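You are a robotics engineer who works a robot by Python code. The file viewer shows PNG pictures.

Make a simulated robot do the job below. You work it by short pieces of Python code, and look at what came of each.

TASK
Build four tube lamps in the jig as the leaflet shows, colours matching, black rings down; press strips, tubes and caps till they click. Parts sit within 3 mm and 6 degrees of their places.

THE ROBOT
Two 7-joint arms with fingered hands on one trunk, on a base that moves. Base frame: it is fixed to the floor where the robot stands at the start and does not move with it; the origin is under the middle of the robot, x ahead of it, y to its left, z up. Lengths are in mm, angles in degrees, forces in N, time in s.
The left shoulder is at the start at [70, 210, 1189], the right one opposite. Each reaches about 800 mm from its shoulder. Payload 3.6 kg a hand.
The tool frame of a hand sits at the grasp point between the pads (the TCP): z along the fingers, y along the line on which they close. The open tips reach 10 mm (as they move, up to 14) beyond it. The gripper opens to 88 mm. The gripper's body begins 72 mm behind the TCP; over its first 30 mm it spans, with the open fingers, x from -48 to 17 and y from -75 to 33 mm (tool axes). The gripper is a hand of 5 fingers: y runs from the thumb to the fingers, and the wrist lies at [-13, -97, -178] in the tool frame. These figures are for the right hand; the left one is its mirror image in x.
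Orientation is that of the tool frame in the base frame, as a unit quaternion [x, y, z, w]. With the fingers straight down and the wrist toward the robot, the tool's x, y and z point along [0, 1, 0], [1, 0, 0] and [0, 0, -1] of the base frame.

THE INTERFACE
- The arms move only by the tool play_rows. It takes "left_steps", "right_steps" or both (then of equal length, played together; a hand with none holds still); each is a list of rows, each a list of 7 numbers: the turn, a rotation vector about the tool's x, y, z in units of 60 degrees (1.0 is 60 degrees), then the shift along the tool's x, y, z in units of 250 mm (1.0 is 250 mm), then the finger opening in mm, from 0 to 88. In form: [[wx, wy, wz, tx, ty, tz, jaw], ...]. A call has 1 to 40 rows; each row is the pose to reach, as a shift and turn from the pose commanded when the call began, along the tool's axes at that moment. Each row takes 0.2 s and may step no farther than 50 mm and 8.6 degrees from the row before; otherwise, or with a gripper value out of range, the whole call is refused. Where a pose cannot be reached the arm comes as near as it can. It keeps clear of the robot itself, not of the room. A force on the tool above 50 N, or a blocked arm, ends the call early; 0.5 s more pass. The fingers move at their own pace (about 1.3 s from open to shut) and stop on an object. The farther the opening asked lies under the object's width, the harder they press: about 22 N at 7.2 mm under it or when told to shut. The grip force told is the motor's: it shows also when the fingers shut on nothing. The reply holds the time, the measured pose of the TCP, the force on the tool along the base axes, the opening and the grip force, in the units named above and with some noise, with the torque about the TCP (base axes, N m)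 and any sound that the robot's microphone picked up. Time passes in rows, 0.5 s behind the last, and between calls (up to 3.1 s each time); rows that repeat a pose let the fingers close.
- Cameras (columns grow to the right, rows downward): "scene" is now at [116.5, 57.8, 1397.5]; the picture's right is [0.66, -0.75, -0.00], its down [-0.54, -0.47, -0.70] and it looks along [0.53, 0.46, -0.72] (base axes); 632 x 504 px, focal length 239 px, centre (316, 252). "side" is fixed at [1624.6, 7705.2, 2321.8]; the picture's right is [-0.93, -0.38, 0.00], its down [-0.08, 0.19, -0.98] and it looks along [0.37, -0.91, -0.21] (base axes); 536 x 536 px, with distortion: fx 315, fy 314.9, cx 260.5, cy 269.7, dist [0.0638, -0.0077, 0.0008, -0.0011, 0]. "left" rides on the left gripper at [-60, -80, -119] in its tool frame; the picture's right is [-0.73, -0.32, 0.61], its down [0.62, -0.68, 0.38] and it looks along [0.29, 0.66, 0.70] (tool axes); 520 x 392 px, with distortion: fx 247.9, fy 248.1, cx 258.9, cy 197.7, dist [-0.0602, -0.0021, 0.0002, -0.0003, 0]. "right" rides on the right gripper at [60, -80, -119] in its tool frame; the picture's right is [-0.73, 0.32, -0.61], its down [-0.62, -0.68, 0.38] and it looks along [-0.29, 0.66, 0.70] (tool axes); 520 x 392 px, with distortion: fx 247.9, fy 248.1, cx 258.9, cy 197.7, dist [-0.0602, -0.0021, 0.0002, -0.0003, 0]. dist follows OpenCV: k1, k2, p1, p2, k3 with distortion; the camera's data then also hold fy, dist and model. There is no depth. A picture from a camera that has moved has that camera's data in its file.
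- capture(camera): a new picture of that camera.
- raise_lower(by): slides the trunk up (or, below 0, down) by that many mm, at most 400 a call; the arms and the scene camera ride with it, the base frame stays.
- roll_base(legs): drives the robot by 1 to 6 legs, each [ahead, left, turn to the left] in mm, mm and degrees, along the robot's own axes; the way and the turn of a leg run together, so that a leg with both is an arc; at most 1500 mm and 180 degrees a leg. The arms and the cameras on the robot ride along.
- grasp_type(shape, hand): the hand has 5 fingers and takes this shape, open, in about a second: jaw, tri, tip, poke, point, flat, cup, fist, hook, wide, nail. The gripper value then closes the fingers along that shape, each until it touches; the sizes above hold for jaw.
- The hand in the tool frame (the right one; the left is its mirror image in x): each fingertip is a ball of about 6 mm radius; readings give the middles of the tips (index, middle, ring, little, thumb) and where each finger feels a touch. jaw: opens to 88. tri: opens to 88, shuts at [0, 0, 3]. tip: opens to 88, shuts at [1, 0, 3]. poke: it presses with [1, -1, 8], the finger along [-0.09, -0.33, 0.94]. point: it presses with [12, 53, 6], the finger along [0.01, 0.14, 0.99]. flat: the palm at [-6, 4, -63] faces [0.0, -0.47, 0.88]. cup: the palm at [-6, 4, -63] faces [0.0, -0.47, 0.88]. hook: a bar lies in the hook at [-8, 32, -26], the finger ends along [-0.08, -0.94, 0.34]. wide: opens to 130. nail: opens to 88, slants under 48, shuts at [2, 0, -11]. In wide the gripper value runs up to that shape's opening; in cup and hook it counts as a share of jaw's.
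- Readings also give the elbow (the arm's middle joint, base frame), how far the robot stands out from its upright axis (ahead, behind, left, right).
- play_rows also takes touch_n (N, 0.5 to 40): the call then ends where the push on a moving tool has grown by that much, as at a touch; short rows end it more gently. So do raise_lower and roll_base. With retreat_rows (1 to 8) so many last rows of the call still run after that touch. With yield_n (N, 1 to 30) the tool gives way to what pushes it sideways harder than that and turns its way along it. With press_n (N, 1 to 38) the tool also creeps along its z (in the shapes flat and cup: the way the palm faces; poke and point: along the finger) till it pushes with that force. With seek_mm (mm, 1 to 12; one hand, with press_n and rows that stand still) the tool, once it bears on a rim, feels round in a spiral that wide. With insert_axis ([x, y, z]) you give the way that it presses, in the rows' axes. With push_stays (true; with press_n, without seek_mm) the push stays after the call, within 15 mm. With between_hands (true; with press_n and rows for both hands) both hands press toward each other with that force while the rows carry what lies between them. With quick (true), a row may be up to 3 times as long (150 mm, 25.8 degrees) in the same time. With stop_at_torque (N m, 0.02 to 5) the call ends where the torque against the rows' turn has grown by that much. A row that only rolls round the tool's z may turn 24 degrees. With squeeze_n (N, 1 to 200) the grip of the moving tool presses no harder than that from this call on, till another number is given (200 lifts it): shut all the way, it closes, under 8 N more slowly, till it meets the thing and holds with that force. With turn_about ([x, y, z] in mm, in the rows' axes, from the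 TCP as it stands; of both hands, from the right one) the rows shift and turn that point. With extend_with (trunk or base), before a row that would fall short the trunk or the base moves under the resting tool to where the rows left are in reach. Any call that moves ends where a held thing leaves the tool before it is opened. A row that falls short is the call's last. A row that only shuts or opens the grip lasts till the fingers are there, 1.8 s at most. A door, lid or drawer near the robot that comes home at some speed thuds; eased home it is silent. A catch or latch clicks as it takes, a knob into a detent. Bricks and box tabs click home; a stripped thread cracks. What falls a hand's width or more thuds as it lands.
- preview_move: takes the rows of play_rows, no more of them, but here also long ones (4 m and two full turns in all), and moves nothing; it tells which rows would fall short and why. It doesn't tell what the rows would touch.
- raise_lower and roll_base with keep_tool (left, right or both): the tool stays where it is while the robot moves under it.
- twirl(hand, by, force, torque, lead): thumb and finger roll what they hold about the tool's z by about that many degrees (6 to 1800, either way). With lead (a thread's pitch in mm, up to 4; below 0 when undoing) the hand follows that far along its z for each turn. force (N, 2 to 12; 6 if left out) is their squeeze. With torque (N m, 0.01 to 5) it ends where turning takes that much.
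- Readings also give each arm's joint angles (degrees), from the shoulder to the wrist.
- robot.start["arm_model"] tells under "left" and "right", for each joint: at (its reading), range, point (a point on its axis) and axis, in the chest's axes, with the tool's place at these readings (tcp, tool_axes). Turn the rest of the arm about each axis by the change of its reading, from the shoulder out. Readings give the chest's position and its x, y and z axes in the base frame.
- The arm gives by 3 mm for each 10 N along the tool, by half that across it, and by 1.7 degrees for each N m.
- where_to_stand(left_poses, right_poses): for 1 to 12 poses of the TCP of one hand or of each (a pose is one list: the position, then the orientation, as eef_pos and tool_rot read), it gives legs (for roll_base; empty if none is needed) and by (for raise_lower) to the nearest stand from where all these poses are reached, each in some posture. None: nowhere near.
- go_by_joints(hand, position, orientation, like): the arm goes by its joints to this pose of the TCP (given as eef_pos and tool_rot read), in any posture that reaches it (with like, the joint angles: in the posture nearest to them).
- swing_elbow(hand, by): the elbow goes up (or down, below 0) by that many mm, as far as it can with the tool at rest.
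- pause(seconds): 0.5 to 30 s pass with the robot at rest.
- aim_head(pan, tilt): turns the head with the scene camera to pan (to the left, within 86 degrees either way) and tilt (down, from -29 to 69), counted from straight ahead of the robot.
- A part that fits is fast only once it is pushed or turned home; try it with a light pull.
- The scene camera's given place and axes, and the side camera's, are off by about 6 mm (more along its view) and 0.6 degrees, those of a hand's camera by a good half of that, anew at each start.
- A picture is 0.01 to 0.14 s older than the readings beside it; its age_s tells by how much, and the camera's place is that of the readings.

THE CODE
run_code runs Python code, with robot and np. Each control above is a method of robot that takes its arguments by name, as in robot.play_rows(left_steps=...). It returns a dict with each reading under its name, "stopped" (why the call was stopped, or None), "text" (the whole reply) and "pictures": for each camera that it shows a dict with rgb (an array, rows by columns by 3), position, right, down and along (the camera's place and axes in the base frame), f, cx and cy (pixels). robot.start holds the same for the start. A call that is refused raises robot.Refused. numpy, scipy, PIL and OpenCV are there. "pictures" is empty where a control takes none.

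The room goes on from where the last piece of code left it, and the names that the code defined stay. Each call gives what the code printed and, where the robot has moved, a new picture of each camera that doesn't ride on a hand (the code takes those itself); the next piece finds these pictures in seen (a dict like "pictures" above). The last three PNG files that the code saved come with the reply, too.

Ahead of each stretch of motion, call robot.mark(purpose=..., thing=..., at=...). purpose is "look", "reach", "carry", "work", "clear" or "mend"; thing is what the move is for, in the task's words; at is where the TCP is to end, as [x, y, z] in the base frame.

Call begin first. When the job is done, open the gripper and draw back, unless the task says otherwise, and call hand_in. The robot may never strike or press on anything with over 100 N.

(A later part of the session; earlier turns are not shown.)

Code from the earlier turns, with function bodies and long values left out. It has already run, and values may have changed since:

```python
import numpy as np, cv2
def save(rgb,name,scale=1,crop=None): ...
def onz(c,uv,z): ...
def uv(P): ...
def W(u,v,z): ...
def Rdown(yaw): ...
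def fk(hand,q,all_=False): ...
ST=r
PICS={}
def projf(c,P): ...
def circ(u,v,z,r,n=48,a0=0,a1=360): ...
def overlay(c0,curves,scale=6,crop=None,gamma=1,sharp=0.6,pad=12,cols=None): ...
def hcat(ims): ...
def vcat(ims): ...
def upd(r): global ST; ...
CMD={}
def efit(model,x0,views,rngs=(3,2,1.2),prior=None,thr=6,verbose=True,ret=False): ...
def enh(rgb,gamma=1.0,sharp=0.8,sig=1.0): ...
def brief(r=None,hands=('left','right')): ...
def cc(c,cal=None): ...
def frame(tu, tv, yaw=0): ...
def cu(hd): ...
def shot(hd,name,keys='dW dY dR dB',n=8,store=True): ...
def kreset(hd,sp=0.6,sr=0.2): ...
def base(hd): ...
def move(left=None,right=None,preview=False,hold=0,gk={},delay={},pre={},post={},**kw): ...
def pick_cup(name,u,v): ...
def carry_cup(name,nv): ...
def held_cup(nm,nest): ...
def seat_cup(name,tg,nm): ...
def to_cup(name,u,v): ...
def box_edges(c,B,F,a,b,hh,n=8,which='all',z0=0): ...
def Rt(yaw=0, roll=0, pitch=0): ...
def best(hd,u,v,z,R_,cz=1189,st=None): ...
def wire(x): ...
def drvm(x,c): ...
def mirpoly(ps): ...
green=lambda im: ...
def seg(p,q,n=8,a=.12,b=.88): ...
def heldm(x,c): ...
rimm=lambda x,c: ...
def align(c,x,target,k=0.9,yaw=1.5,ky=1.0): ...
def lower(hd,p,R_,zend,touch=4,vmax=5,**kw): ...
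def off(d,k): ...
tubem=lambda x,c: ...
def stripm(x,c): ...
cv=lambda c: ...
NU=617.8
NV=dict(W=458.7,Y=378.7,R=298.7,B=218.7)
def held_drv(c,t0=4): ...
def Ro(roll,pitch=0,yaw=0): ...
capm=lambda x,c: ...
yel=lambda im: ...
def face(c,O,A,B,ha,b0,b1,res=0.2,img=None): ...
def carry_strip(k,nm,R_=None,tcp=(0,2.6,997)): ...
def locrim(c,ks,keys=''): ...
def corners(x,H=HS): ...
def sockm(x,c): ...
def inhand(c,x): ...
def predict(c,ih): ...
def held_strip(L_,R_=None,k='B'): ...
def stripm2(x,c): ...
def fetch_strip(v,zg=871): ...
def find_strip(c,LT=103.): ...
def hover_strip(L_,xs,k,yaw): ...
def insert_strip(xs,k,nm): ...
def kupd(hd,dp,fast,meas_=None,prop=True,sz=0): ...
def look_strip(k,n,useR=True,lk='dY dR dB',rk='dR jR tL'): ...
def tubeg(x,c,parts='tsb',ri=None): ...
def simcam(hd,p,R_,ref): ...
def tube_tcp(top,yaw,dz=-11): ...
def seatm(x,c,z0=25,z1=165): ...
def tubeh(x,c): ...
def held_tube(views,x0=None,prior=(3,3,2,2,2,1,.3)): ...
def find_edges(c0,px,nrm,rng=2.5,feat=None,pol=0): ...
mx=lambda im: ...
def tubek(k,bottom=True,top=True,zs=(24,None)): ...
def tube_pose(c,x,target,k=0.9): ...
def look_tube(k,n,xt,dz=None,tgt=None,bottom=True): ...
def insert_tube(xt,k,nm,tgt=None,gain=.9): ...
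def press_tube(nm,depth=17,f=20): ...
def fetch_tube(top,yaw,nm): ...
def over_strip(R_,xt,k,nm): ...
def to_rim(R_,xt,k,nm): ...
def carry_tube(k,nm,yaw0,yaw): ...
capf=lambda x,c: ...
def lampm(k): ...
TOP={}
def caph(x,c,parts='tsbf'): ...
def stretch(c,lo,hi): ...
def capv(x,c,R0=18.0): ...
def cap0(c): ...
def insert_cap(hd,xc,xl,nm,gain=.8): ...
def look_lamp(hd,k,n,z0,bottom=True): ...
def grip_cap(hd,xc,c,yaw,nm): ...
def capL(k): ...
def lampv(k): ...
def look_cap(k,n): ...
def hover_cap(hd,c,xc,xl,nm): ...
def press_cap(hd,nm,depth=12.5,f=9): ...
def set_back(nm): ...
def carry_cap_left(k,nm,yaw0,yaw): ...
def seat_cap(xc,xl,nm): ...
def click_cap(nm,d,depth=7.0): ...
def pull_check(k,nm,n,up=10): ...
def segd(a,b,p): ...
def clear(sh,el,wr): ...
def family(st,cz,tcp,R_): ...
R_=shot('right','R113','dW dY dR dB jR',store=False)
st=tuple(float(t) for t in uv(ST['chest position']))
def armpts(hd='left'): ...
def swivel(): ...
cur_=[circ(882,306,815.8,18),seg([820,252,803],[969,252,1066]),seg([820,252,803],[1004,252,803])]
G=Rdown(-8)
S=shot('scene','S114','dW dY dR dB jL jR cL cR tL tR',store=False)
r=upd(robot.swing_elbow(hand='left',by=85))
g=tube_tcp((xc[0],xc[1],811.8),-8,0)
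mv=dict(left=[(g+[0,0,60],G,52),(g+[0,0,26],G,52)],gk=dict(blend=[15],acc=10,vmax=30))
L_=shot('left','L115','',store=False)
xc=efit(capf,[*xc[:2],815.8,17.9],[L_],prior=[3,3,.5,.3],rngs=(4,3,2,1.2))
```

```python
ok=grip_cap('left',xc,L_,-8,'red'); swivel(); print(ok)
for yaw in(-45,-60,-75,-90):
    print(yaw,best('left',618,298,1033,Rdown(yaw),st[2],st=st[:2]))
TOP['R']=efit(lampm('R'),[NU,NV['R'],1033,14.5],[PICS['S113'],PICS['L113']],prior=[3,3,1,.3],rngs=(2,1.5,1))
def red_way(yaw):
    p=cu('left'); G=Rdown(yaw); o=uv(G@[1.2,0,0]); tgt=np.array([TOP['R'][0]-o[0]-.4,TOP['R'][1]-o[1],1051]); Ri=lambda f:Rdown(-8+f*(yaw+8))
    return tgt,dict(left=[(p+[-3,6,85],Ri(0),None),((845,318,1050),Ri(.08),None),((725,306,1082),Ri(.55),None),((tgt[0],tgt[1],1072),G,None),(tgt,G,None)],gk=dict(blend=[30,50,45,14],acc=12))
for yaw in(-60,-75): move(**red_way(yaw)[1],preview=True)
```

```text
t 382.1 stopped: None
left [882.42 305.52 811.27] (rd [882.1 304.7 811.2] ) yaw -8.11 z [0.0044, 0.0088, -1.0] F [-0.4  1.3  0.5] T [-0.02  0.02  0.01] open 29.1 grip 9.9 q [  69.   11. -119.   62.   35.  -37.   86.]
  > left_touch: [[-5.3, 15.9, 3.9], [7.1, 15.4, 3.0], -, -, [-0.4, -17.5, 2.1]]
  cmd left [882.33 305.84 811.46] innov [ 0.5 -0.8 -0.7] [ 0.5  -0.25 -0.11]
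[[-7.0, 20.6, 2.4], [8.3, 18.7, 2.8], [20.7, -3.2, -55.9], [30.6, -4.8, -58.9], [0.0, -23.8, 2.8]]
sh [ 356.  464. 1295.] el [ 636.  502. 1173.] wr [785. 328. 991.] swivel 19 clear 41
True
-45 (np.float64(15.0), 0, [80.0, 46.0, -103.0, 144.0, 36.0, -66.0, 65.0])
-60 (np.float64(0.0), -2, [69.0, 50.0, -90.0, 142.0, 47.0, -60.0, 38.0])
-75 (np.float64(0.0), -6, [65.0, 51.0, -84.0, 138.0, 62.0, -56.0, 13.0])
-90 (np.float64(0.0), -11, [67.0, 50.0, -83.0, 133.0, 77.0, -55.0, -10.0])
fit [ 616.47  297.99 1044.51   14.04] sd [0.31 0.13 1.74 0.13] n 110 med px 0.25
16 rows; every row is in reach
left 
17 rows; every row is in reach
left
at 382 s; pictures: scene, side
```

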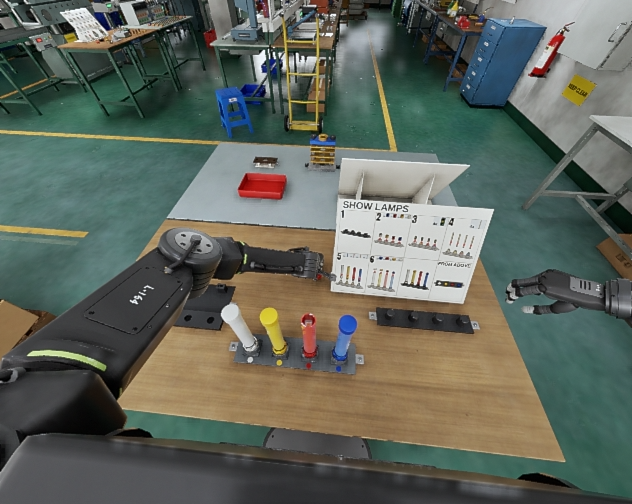

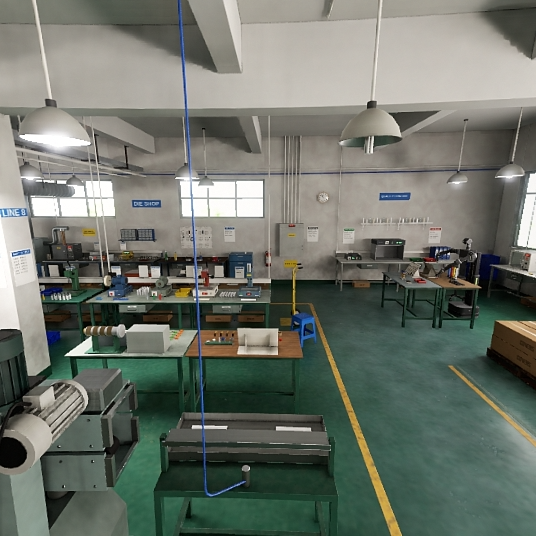

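```python
TOP['R']=np.array([617.8,298.2,1033.6,14.4])
tgt,mv=red_way(-85)
robot.mark(purpose="carry",thing="red cap to the red tube",at=W(*tgt).tolist())
if 'every row is in reach' in move(**mv,preview=True)['text']:
    move(**mv,hold=1); swivel()
    CH_=[np.array([1.2,0,12.3]),np.array([0,0,-1.])]
    L_,xc,xl,img=look_cap('R',116); save(img,'a.png',min(1,1900/img.shape[1]))
    save(hcat([enh(PICS['L116']['rgb'],.8,.5),enh(PICS['R116']['rgb'],.8,.5)]),'b.png',1.7)
```

```text
19 rows; every row is in reach
left 
t 386.5 stopped: None
left [ 615.42  297.02 1051.81] (rd [ 614.9  297.6 1051.3] ) yaw -84.94 z [0.0014, 0.0034, -1.0] F [ 0.8 -0.3  0.9] T [0.02 0.   0.  ] open 29.2 grip 8.5 q [ 108.   42. -124.  136.   77.  -29.   10.]
  > left_touch: [[-6.4, 16.2, 3.3], [5.9, 16.4, 2.8], -, -, [-1.2, -18.1, 1.8]]
  cmd left [ 615.98  297.61 1051.17] innov [-0.8 -1.1  0.8] [ 0.19 -0.08  0.06]
sh [ 356.  465. 1295.] el [ 590.  656. 1356.] wr [ 618.  392. 1231.] swivel 22 clear 137
loc ['dY', 'dR', 'dB'] [-0.06 -0.    0.03  0.02  0.38  0.1 ] cost 0.8
L116 tcp [ 616.26  296.81 1052.07]
loc ['dW', 'dY', 'dR', 'dB', 'jR'] [-0.06  0.02 -0.01 -0.05  0.18  0.04] cost 0.5
R116 tcp [ 690.38 -129.55 1047.19]
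loc ['dW', 'dY', 'dR', 'dB', 'jL', 'jR', 'cL', 'tL', 'tR'] [-0.01 -0.01  0.02  0.1  -0.19 -0.58] cost 3.4
fit [ 615.79  297.12 1039.77   -1.06   -1.14] sd [0.24 0.41 0.52 0.41 0.48] n 60 med px 0.10
own camera only [-0.48 -0.28 12.3 ]
fit [ 615.83  297.06 1039.67   -1.09   -1.16] sd [0.22 0.39 0.49 0.4  0.47] n 62 med px 0.09
in hand [-0.45 -0.22 12.39]
fit [ 616.35  299.26 1033.6    14.43] sd [0.18 0.18 0.01 0.05] n 79 med px 0.24
at 386 s; pictures: scene, side, a.png, b.png
```

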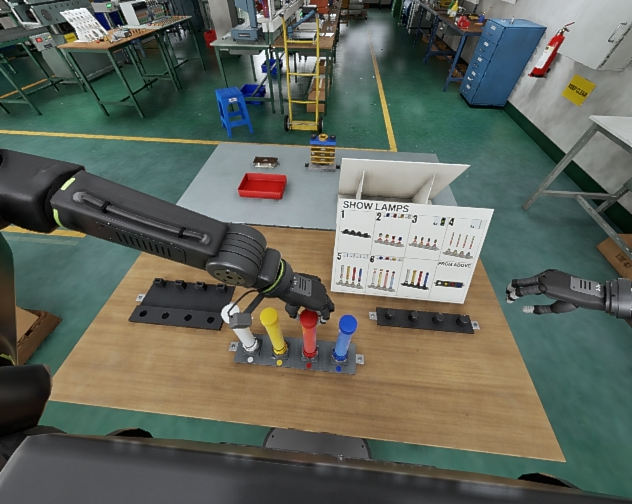

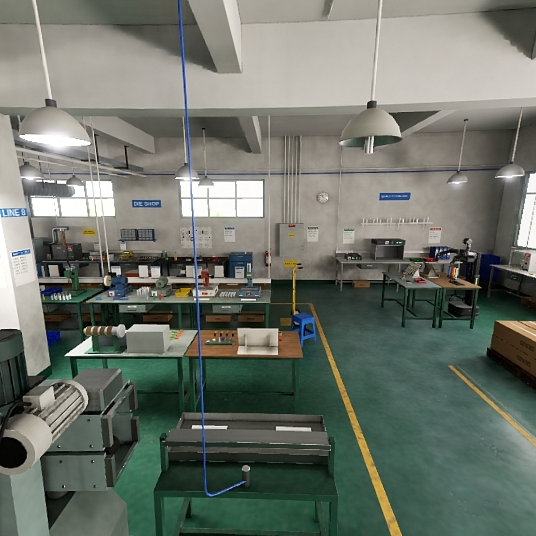

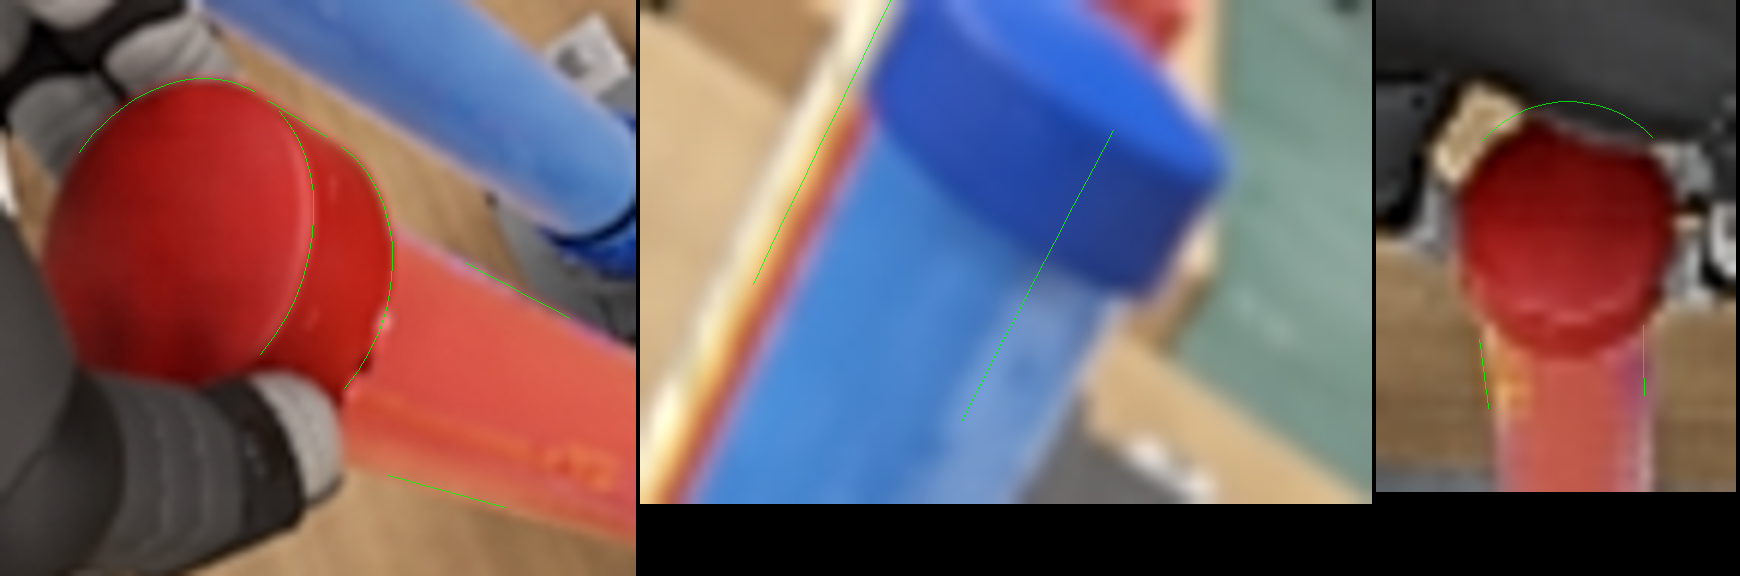

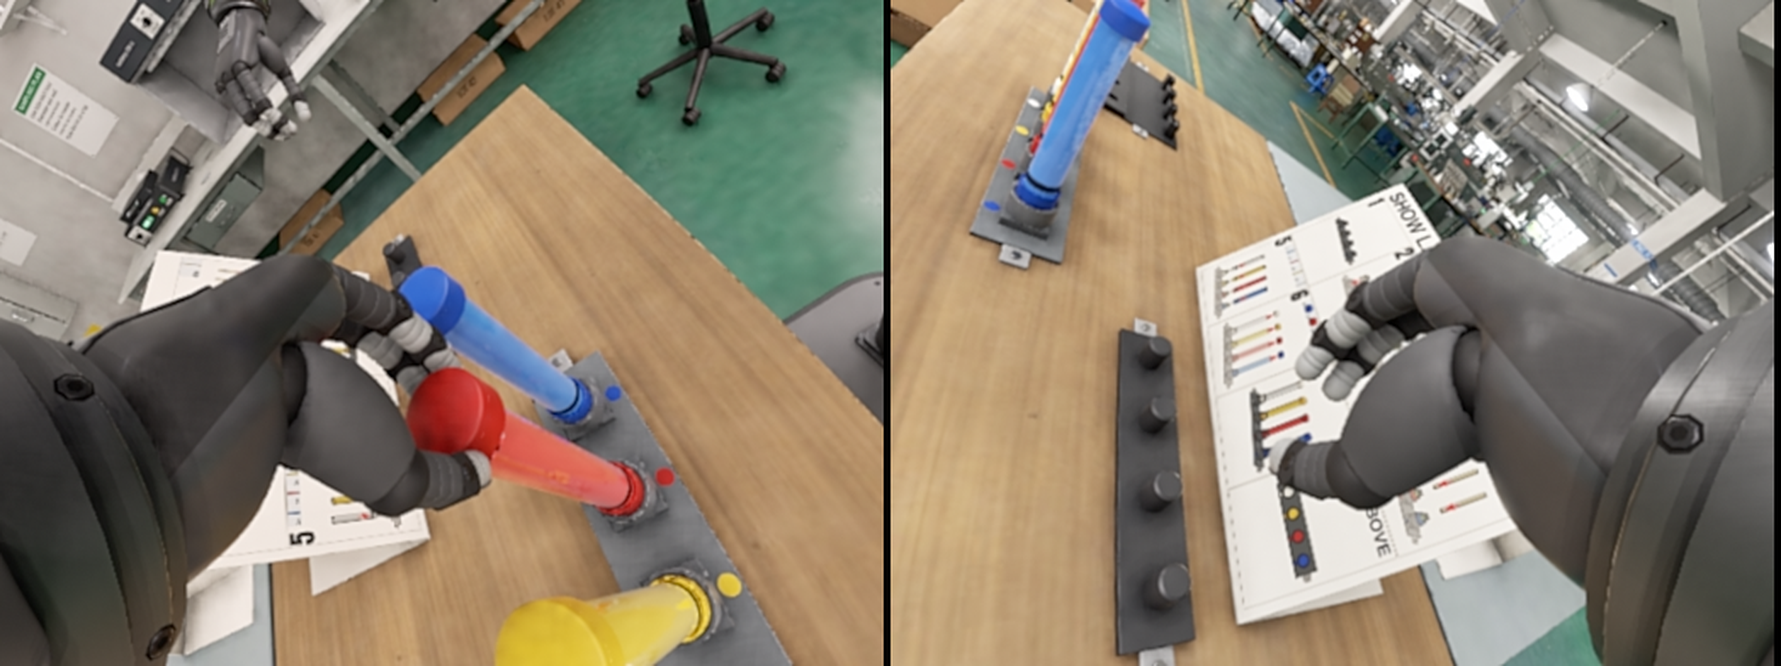

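```python
def capR(x,c,R0=17.9):
    if c['cam']=='left': return capL('R')(x,c)
    F=frame(x[3],x[4]); C=F.T@(uv(c['position'])-x[:3]); a=np.degrees(np.arctan2(C[1],C[0])); b=np.degrees(np.arccos(R0/np.hypot(*C[:2])))
    ft={'feat':lambda im:im[...,0]/(im.sum(-1)+30)*300,'thr':6}
    o=[(circ(0,0,0,R0,20,a-b+20,a+b-20),ft),(circ(0,0,15.8,R0,8,a+b,a+b+35),ft),(circ(0,0,15.8,R0,8,a-b-35,a-b),ft)]
    return [(p@F.T+x[:3],q) for p,q in o]
def look_red(n,new=True):
    if new: L_=shot('left','L%d'%n,'dY dR dB',store=False); S=shot('scene','S%d'%n,'dW dY dR dB jL jR cL cR tL tR',store=False)
    else: L_=PICS['L%d'%n]; S=PICS['S%d'%n]
    xc=efit(capR,cap0(L_),[L_,S],prior=[1,1,.4,2,2],rngs=(2,1.2,1)); h=inhand(L_,np.r_[xc,0]); print('in hand',h[0]); CH_[:]=[h[0].copy(),h[1][:,2].copy()]
    xl=efit(lampv('R'),TOP['R'],[L_,S],prior=[1,1,.01,.1],rngs=(2,1.2,1))
    img=hcat([overlay(c,[p for p,o in capR(xc,cc(c))+lampv('R')(xl,cc(c))],s,gamma=.9,pad=pd) for c,s,pd in((L_,6,12),(S,16,8))])
    return L_,xc,xl,img
L_,xc,xl,img=look_red(116,False); save(img,'a.png')
for n in(99,107): print(efit(lampm('R'),[NU,NV['R'],1033.5,14.4],[PICS['S%d'%n],PICS['R%d'%n]],prior=[3,3,.5,.2],rngs=(2,1.5,1),verbose=False))
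```

```text
fit [ 615.86  296.98 1039.55   -1.06   -1.19] sd [0.15 0.23 0.29 0.4  0.42] n 92 med px 0.14
in hand [-0.43 -0.14 12.52]
fit [ 617.    298.85 1033.6    14.41] sd [0.31 0.26 0.01 0.06] n 64 med px 0.21
[ 617.82  298.06 1033.86   14.19]
[ 618.08  297.71 1033.21   14.26]
at 386 s; pictures: a.png
```

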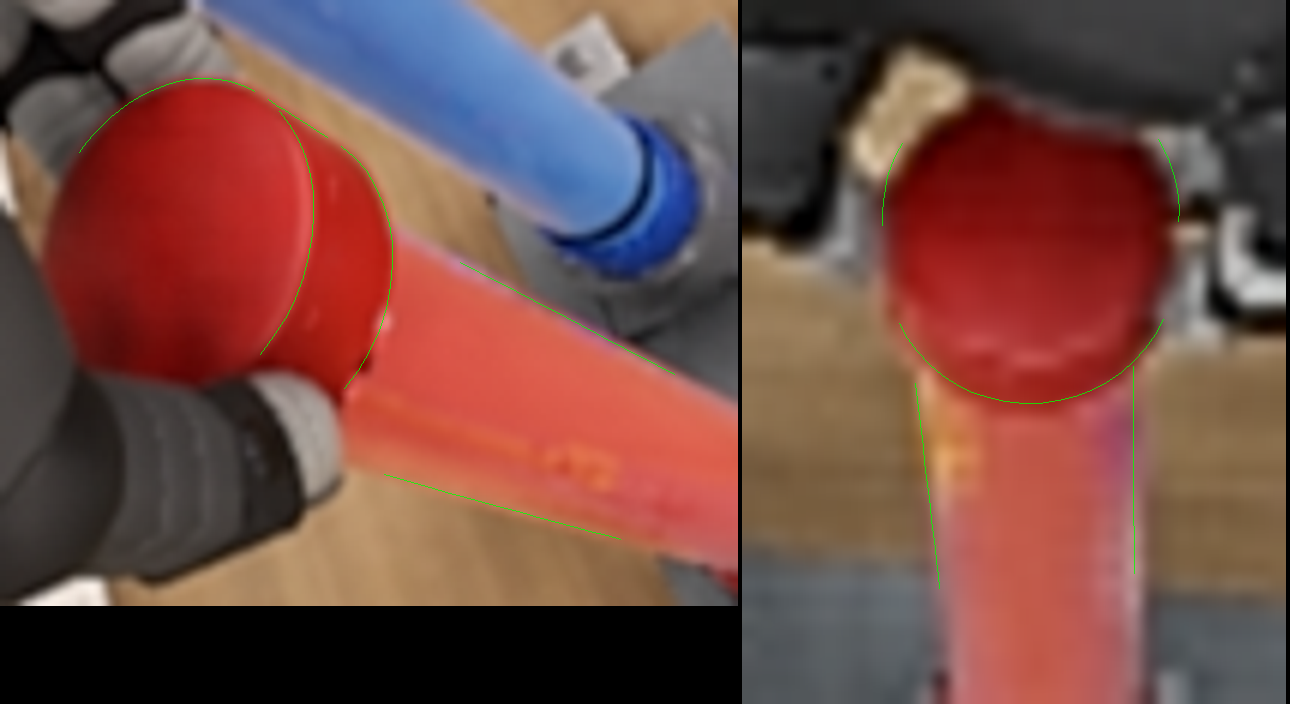

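```python
TOP['R']=np.array([617.6,298.2,1033.6,14.4])
hover_cap('left',L_,xc,TOP['R'],'red')
L_,xc,xl,img=look_red(117); save(img,'a.png')
```

```text
[ 2.07  0.92 -3.25]
t 387.3 stopped: None
left [ 617.57  298.06 1048.67] (rd [ 617.   297.3 1048.7] ) yaw -84.87 z [-0.0122, -0.0103, -0.9999] F [-0.1  0.5 -0.3] T [ 0.01 -0.   -0.02] open 29.2 grip 8.3 q [ 108.   43. -125.  135.   79.  -28.    8.]
  > left_touch: [[-6.5, 16.4, 2.3], [6.0, 16.3, 2.0], -, -, [-1.4, -18.2, 2.1]]
  cmd left [ 617.8   298.23 1048.4 ] innov [-0.5 -0.5  0.8] [-0.08  0.14  0.06]
loc ['dY', 'dR', 'dB'] [ 0.   -0.02 -0.07  0.3  -0.13  0.6 ] cost 1.6
L117 tcp [ 618.    298.38 1048.12]
loc ['dW', 'dY', 'dR', 'dB', 'jL', 'jR', 'cL', 'tL', 'tR'] [-0.01 -0.02  0.02  0.11 -0.19 -0.58] cost 3.8
fit [ 617.78  297.74 1034.79   -0.5    -0.16] sd [0.13 0.23 0.3  0.41 0.48] n 92 med px 0.13
in hand [-0.12  0.48 13.34]
fit [ 617.74  298.68 1033.6    14.43] sd [0.24 0.25 0.01 0.06] n 64 med px 0.19
at 387 s; pictures: scene, side, a.png
```

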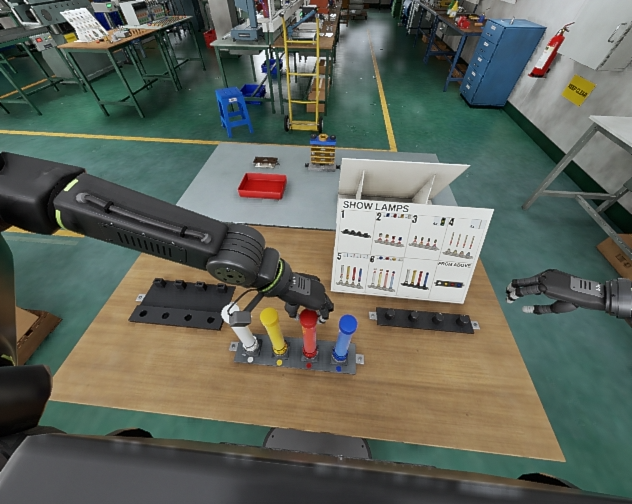

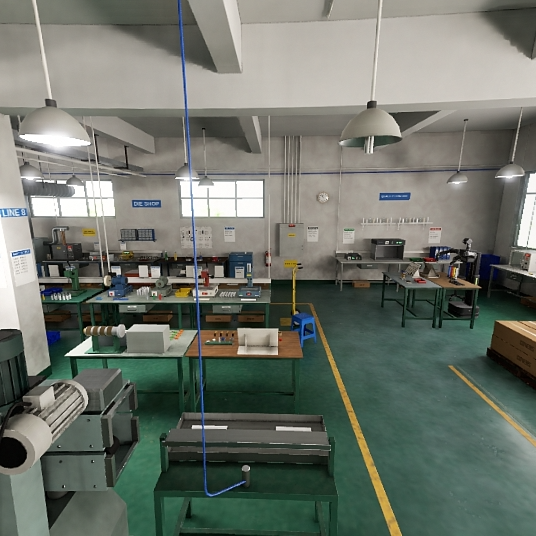

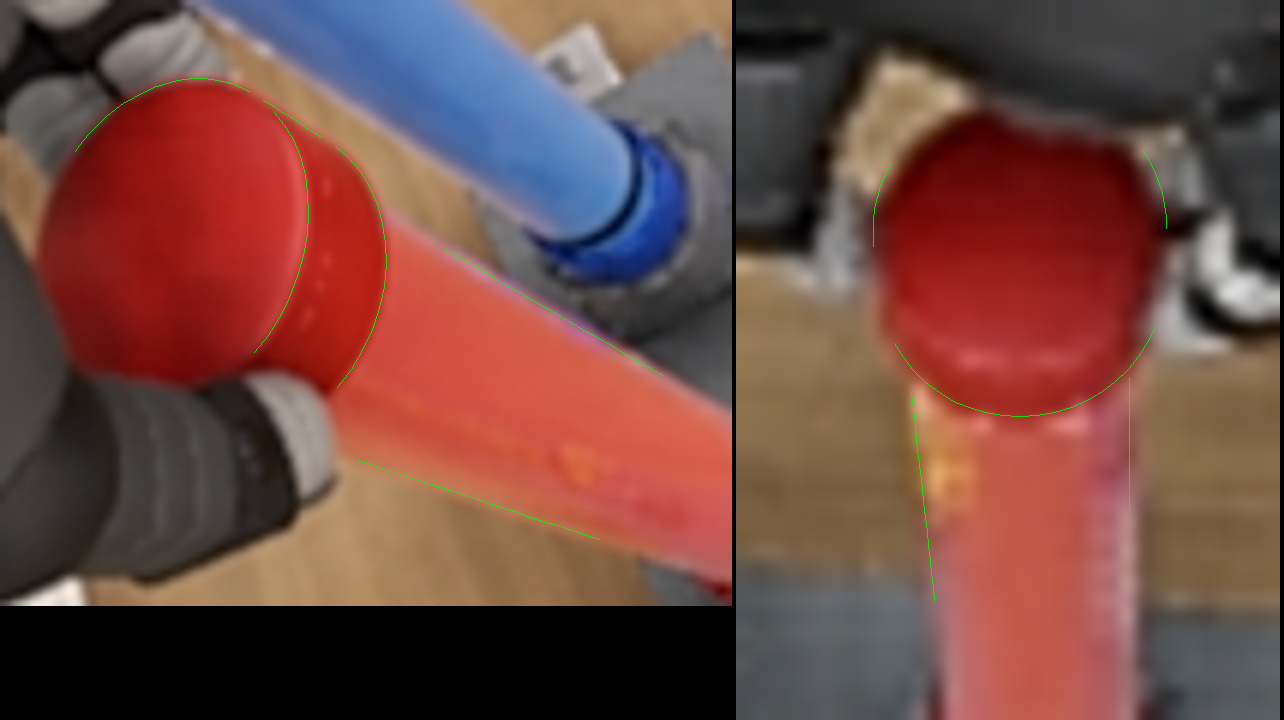

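```python
print('went',seat_cap(xc,np.array([617.9,298.35]),'red'))
L_,xc2,xl2,img=look_red(118); save(img,'a.png')
```

```text
t 390.4 stopped: stopped in row 8 (left hand): the force on the tool changed by as much as was asked; the commanded pose now lies on the row's line, as far along as the tool got
left [ 618.15  299.37 1034.94] (rd [ 617.7  298.8 1034. ] ) yaw -84.82 z [-0.0127, -0.0109, -0.9999] F [0.2 0.5 1.9] T [ 0.06 -0.02  0.01] open 28.0 grip 11.1 q [ 105.   43. -125.  134.   75.  -27.    9.]
  > left_touch: [[-7.9, 17.4, 3.1], [7.0, 16.2, 3.4], -, -, [-0.6, -17.8, 2.5]]
  > stopped in row 8 (left hand): the force on the tool changed by as much as was asked; the commanded pose now lies on the row's line, as far along as the tool got
  cmd left [ 618.01  299.01 1034.94] innov [ 0.2  0.6 -0. ] [-0.09  0.11  0.07]
went 13.455331857116562
loc ['dY', 'dR', 'dB'] [ 0.02 -0.01  0.03  0.2   0.18  1.12] cost 2.9
L118 tcp [ 618.96  299.36 1034.95]
loc ['dW', 'dY', 'dR', 'dB', 'jL', 'jR', 'cL', 'tL', 'tR'] [-0.01 -0.02  0.01  0.07 -0.19 -0.59] cost 3.4
fit [ 618.36  298.3  1021.57   -0.15    0.11] sd [0.12 0.21 0.26 0.43 0.53] n 93 med px 0.15
in hand [-0.53  0.86 13.39]
fit [ 617.76  299.19 1033.6    14.47] sd [0.24 0.26 0.01 0.06] n 62 med px 0.20
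at 390 s; pictures: scene, side, a.png
```

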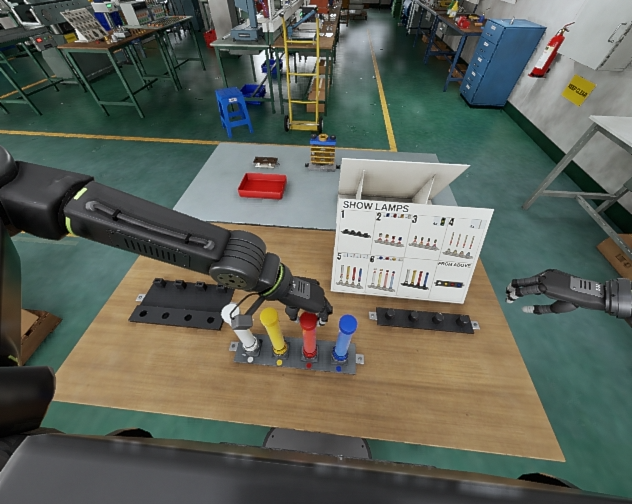

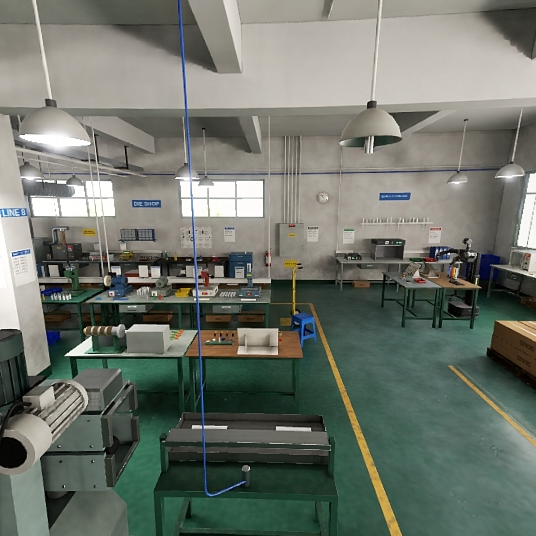

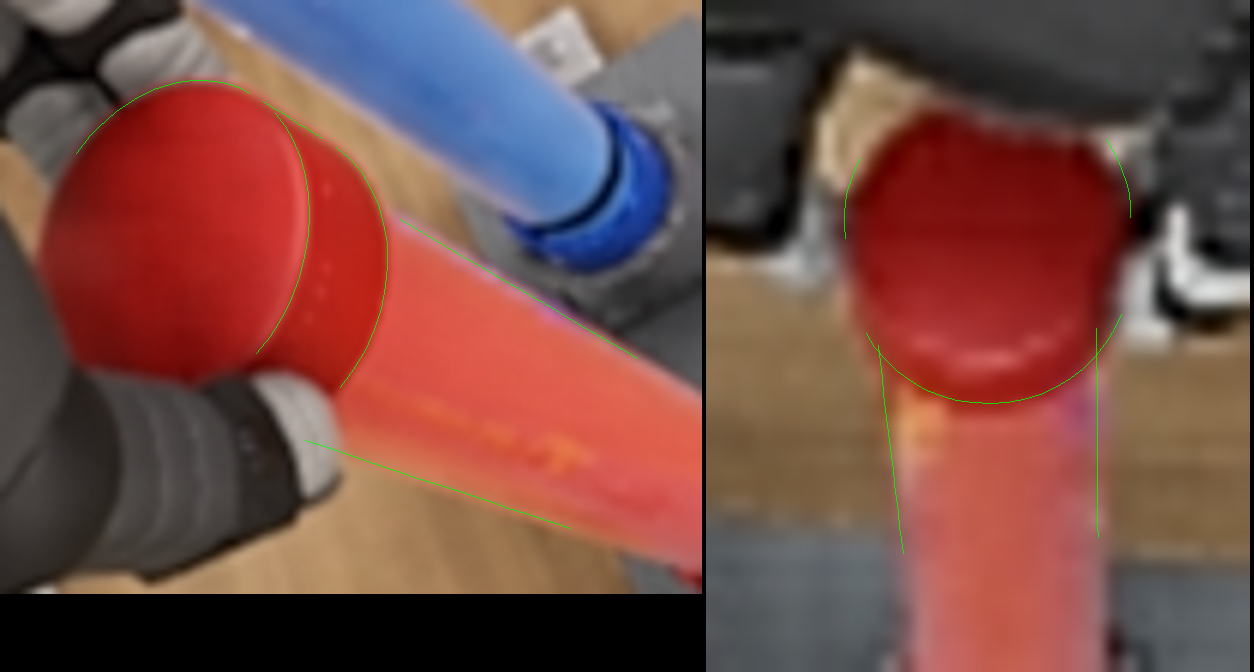

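```python
print(click_cap('red',(-.3,-.3)))
L_,xc2,xl2,img=look_red(119); save(img,'a.png')
```

```text
t 392.1 stopped: None
left [ 616.63  297.63 1031.43] (rd [ 615.9  297.6 1031.9] ) yaw -84.82 z [-0.0096, -0.0146, -0.9998] F [ 0.   0.9 14.6] T [-0.03 -0.01  0.03] open 28.1 grip 16.0 q [ 104.   42. -125.  134.   74.  -27.   10.]
  > left_touch: [[-5.6, 16.5, 3.2], [6.4, 16.3, 2.5], -, -, [-0.8, -17.4, 1.5]]
  > heard: snap, pop
  cmd left [ 617.63  298.61 1027.79] innov [-1.1 -1.4 -1.2] [-0.27 -0.1   0.05]
snap, pop
loc ['dY', 'dR', 'dB'] [-0.01  0.    0.02 -0.03  0.11 -0.03] cost 0.1
L119 tcp [ 617.47  297.75 1030.95]
loc ['dW', 'dY', 'dR', 'dB', 'jL', 'jR', 'cL', 'tL', 'tR'] [-0.   -0.    0.03  0.06 -0.17 -0.47] cost 2.7
fit [ 616.73  297.05 1019.87   -0.55   -0.26] sd [0.13 0.24 0.29 0.4  0.44] n 92 med px 0.12
in hand [-0.69  0.49 11.1 ]
fit [ 615.14  298.54 1033.6    14.38] sd [0.3  0.34 0.01 0.06] n 62 med px 0.23
at 392 s; pictures: scene, side, a.png
```

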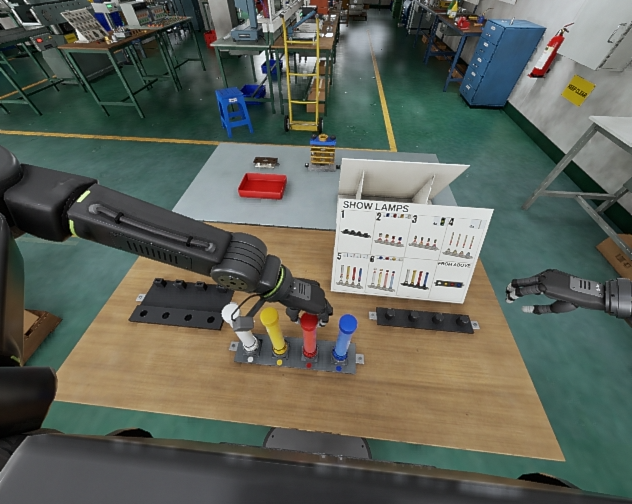

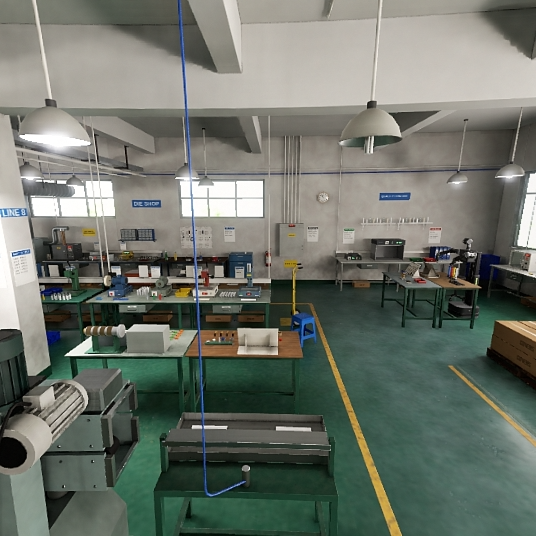

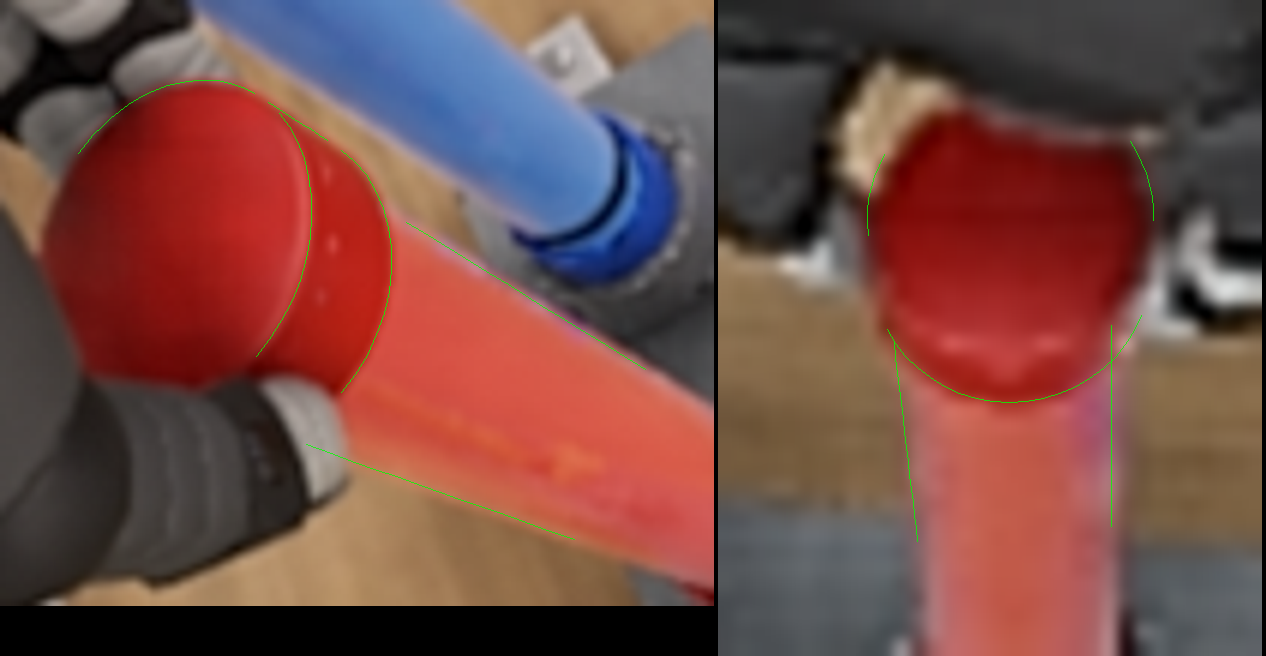

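```python
p=cu('left'); Rr=CMD['left'][1]
robot.mark(purpose="work",thing="try the red lamp's fits with a light pull",at=W(*(p+[.4,.3,14.5])).tolist())
r=move(left=[(p+[.4,.3,14.5],Rr,None)],gk=dict(vmax=3,acc=3),hold=1)
L_=shot('left','L120','dY dR dB',store=False); S=shot('scene','S120','dW dY dR dB jL jR cL cR tL tR',store=False)
def cupview(ns):
    o=[]
    for cam,h,s in(('L',24,9),('S',18,12)):
        for n in ns:
            c=PICS[cam+str(n)]; q=projf(cc(c),W(NU,NV['R'],850)).astype(int).ravel()
            o.append(overlay(c,[circ(NU,NV['R'],850.2,18.2)],s,crop=(q[0]-h,q[1]-h,q[0]+h,q[1]+h),gamma=.75))
    return vcat([hcat(o[:len(ns)]),hcat(o[len(ns):])])
save(cupview([118,119,120]),'a.png',1.3)
```

```text
t 393.8 stopped: None
left [ 617.48  298.69 1041.85] (rd [ 617.1  298.9 1041.8] ) yaw -84.84 z [-0.0121, -0.0119, -0.9999] F [-0.1  0.3  0.2] T [0.   0.   0.01] open 28.1 grip 10.8 q [ 106.   43. -125.  134.   77.  -27.    8.]
  > left_touch: [[-7.3, 15.8, 3.3], [6.1, 15.3, 3.7], -, -, [-0.5, -18.0, 2.3]]
  cmd left [ 617.86  298.84 1042.1 ] innov [-0.6 -0.2 -0.4] [-0.07  0.06  0.03]
loc ['dY', 'dR', 'dB'] [-0.05 -0.05  0.06 -0.03  0.52  1.06] cost 3.1
L120 tcp [ 618.74  298.24 1041.05]
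loc ['dW', 'dY', 'dR', 'dB', 'jL', 'jR', 'cL', 'tL', 'tR'] [-0.01 -0.02  0.02  0.12 -0.18 -0.57] cost 4.0
at 394 s; pictures: scene, side, a.png
```

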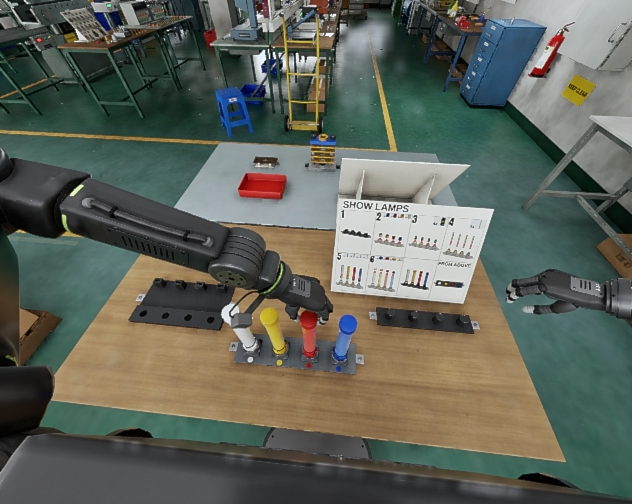

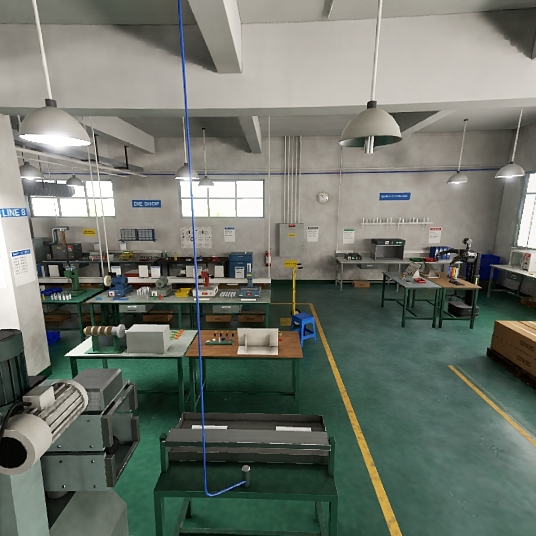

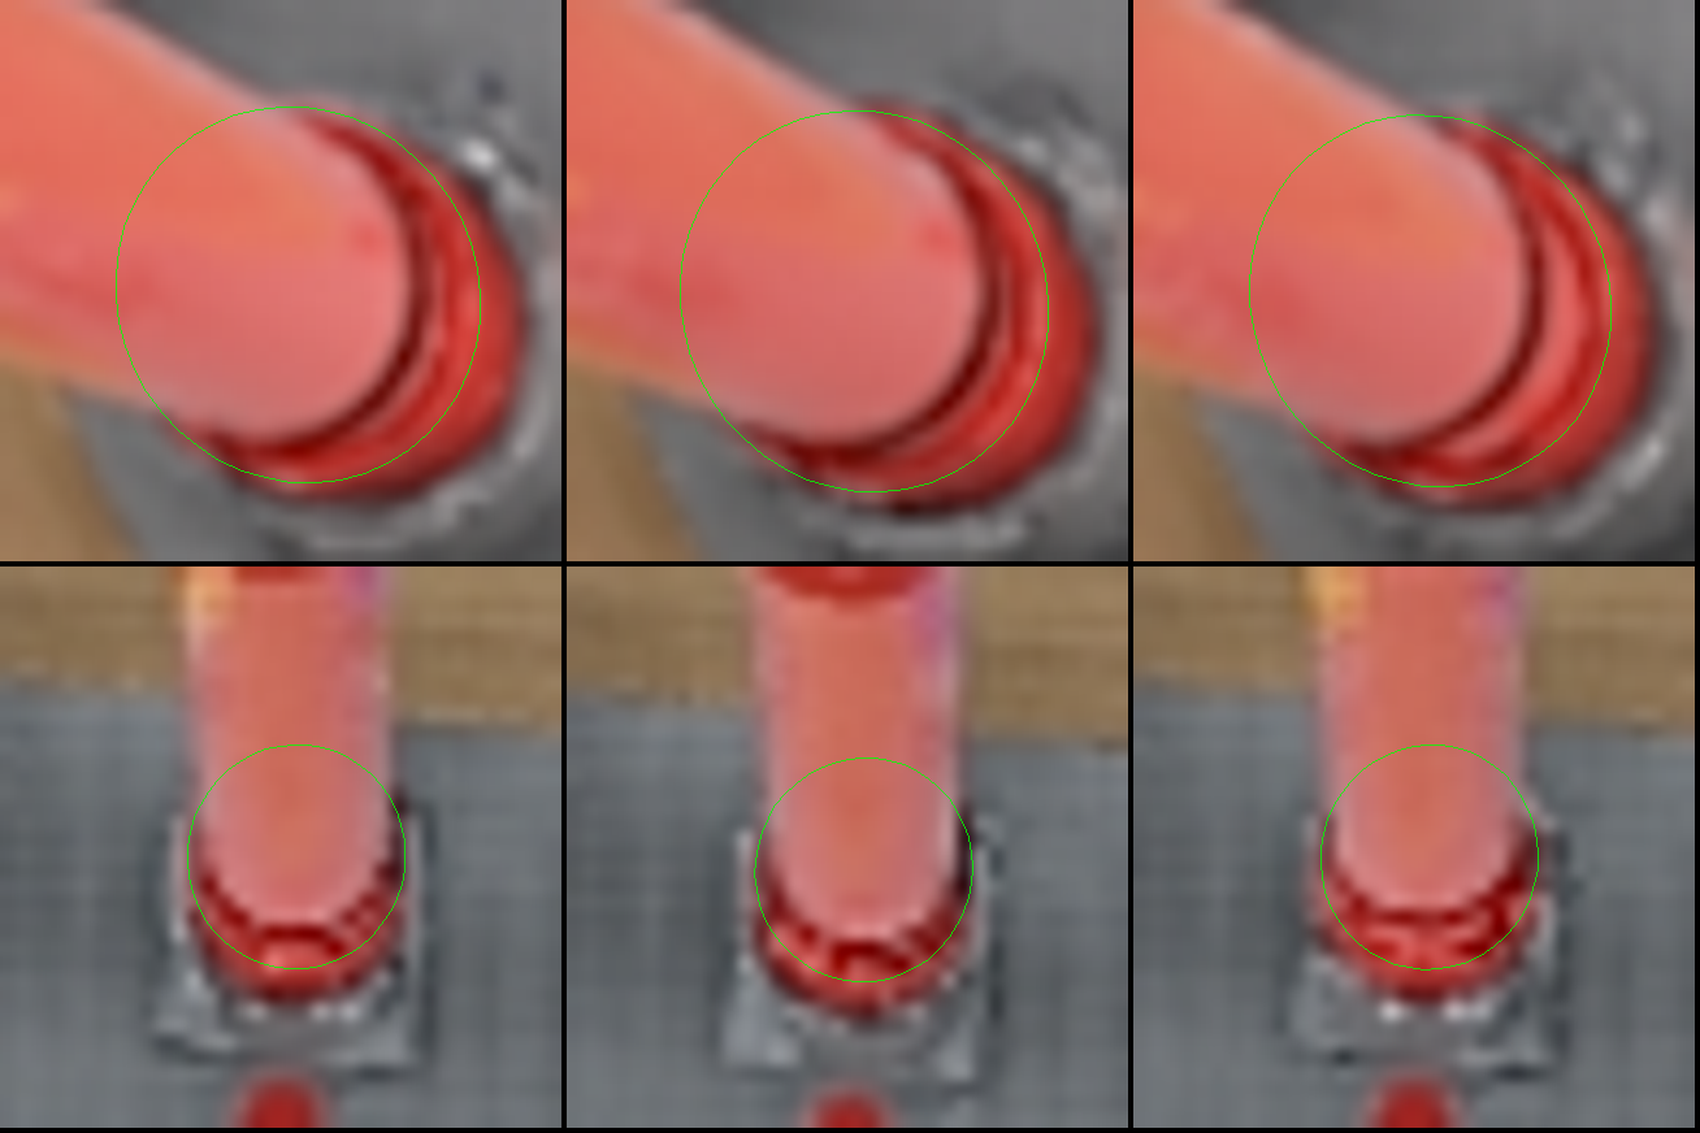

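```python
p=cu('left'); Rr=CMD['left'][1]
robot.mark(purpose="mend",thing="press the red tube home in its base cup",at=W(*(p+[0,0,-10])).tolist())
r=move(left=[(p+[0,.4,-8.5],Rr,None),(p+[.6,1.1,-14],Rr,None)],gk=dict(vmax=1.6,wmax=2,acc=2,blend=.5),touch_n=11)
print(r.get('heard'))
L_,xc2,xl2,img=look_red(121)
save(cupview([119,120,121]),'a.png',1.3)
```

```text
t 396.7 stopped: stopped in row 9 (left hand): the force on the tool changed by as much as was asked; the commanded pose now lies on the row's line, as far along as the tool got
left [ 618.4   298.29 1032.39] (rd [ 618.4  299.3 1032.7] ) yaw -84.84 z [-0.0121, -0.0139, -0.9998] F [-0.8  0.2  3.8] T [-0.02  0.02 -0.03] open 28.3 grip 16.0 q [ 104.   43. -125.  134.   75.  -27.    9.]
  > left_touch: [[-5.8, 15.6, 2.9], [6.6, 14.7, 3.2], -, -, [0.1, -17.9, 1.7]]
  > heard: snap
  > stopped in row 9 (left hand): the force on the tool changed by as much as was asked; the commanded pose now lies on the row's line, as far along as the tool got
  cmd left [ 618.02  299.31 1032.  ] innov [ 0.7 -1.1 -1.3] [-0.17  0.05  0.02]
snap
loc ['dY', 'dR', 'dB'] [-0.1  -0.    0.1  -0.14  0.9   0.01] cost 2.3
L121 tcp [ 619.19  298.14 1031.75]
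loc ['dW', 'dY', 'dR', 'dB', 'jL', 'jR', 'cL', 'tL', 'tR'] [-0.01 -0.02  0.02  0.09 -0.17 -0.52] cost 3.2
fit [ 618.83  297.34 1019.54   -0.18   -0.04] sd [0.13 0.22 0.27 0.44 0.54] n 93 med px 0.14
in hand [-0.28  0.64 12.22]
fit [ 617.46  299.09 1033.6    14.41] sd [0.26 0.29 0.01 0.06] n 62 med px 0.24
at 397 s; pictures: scene, side, a.png
```

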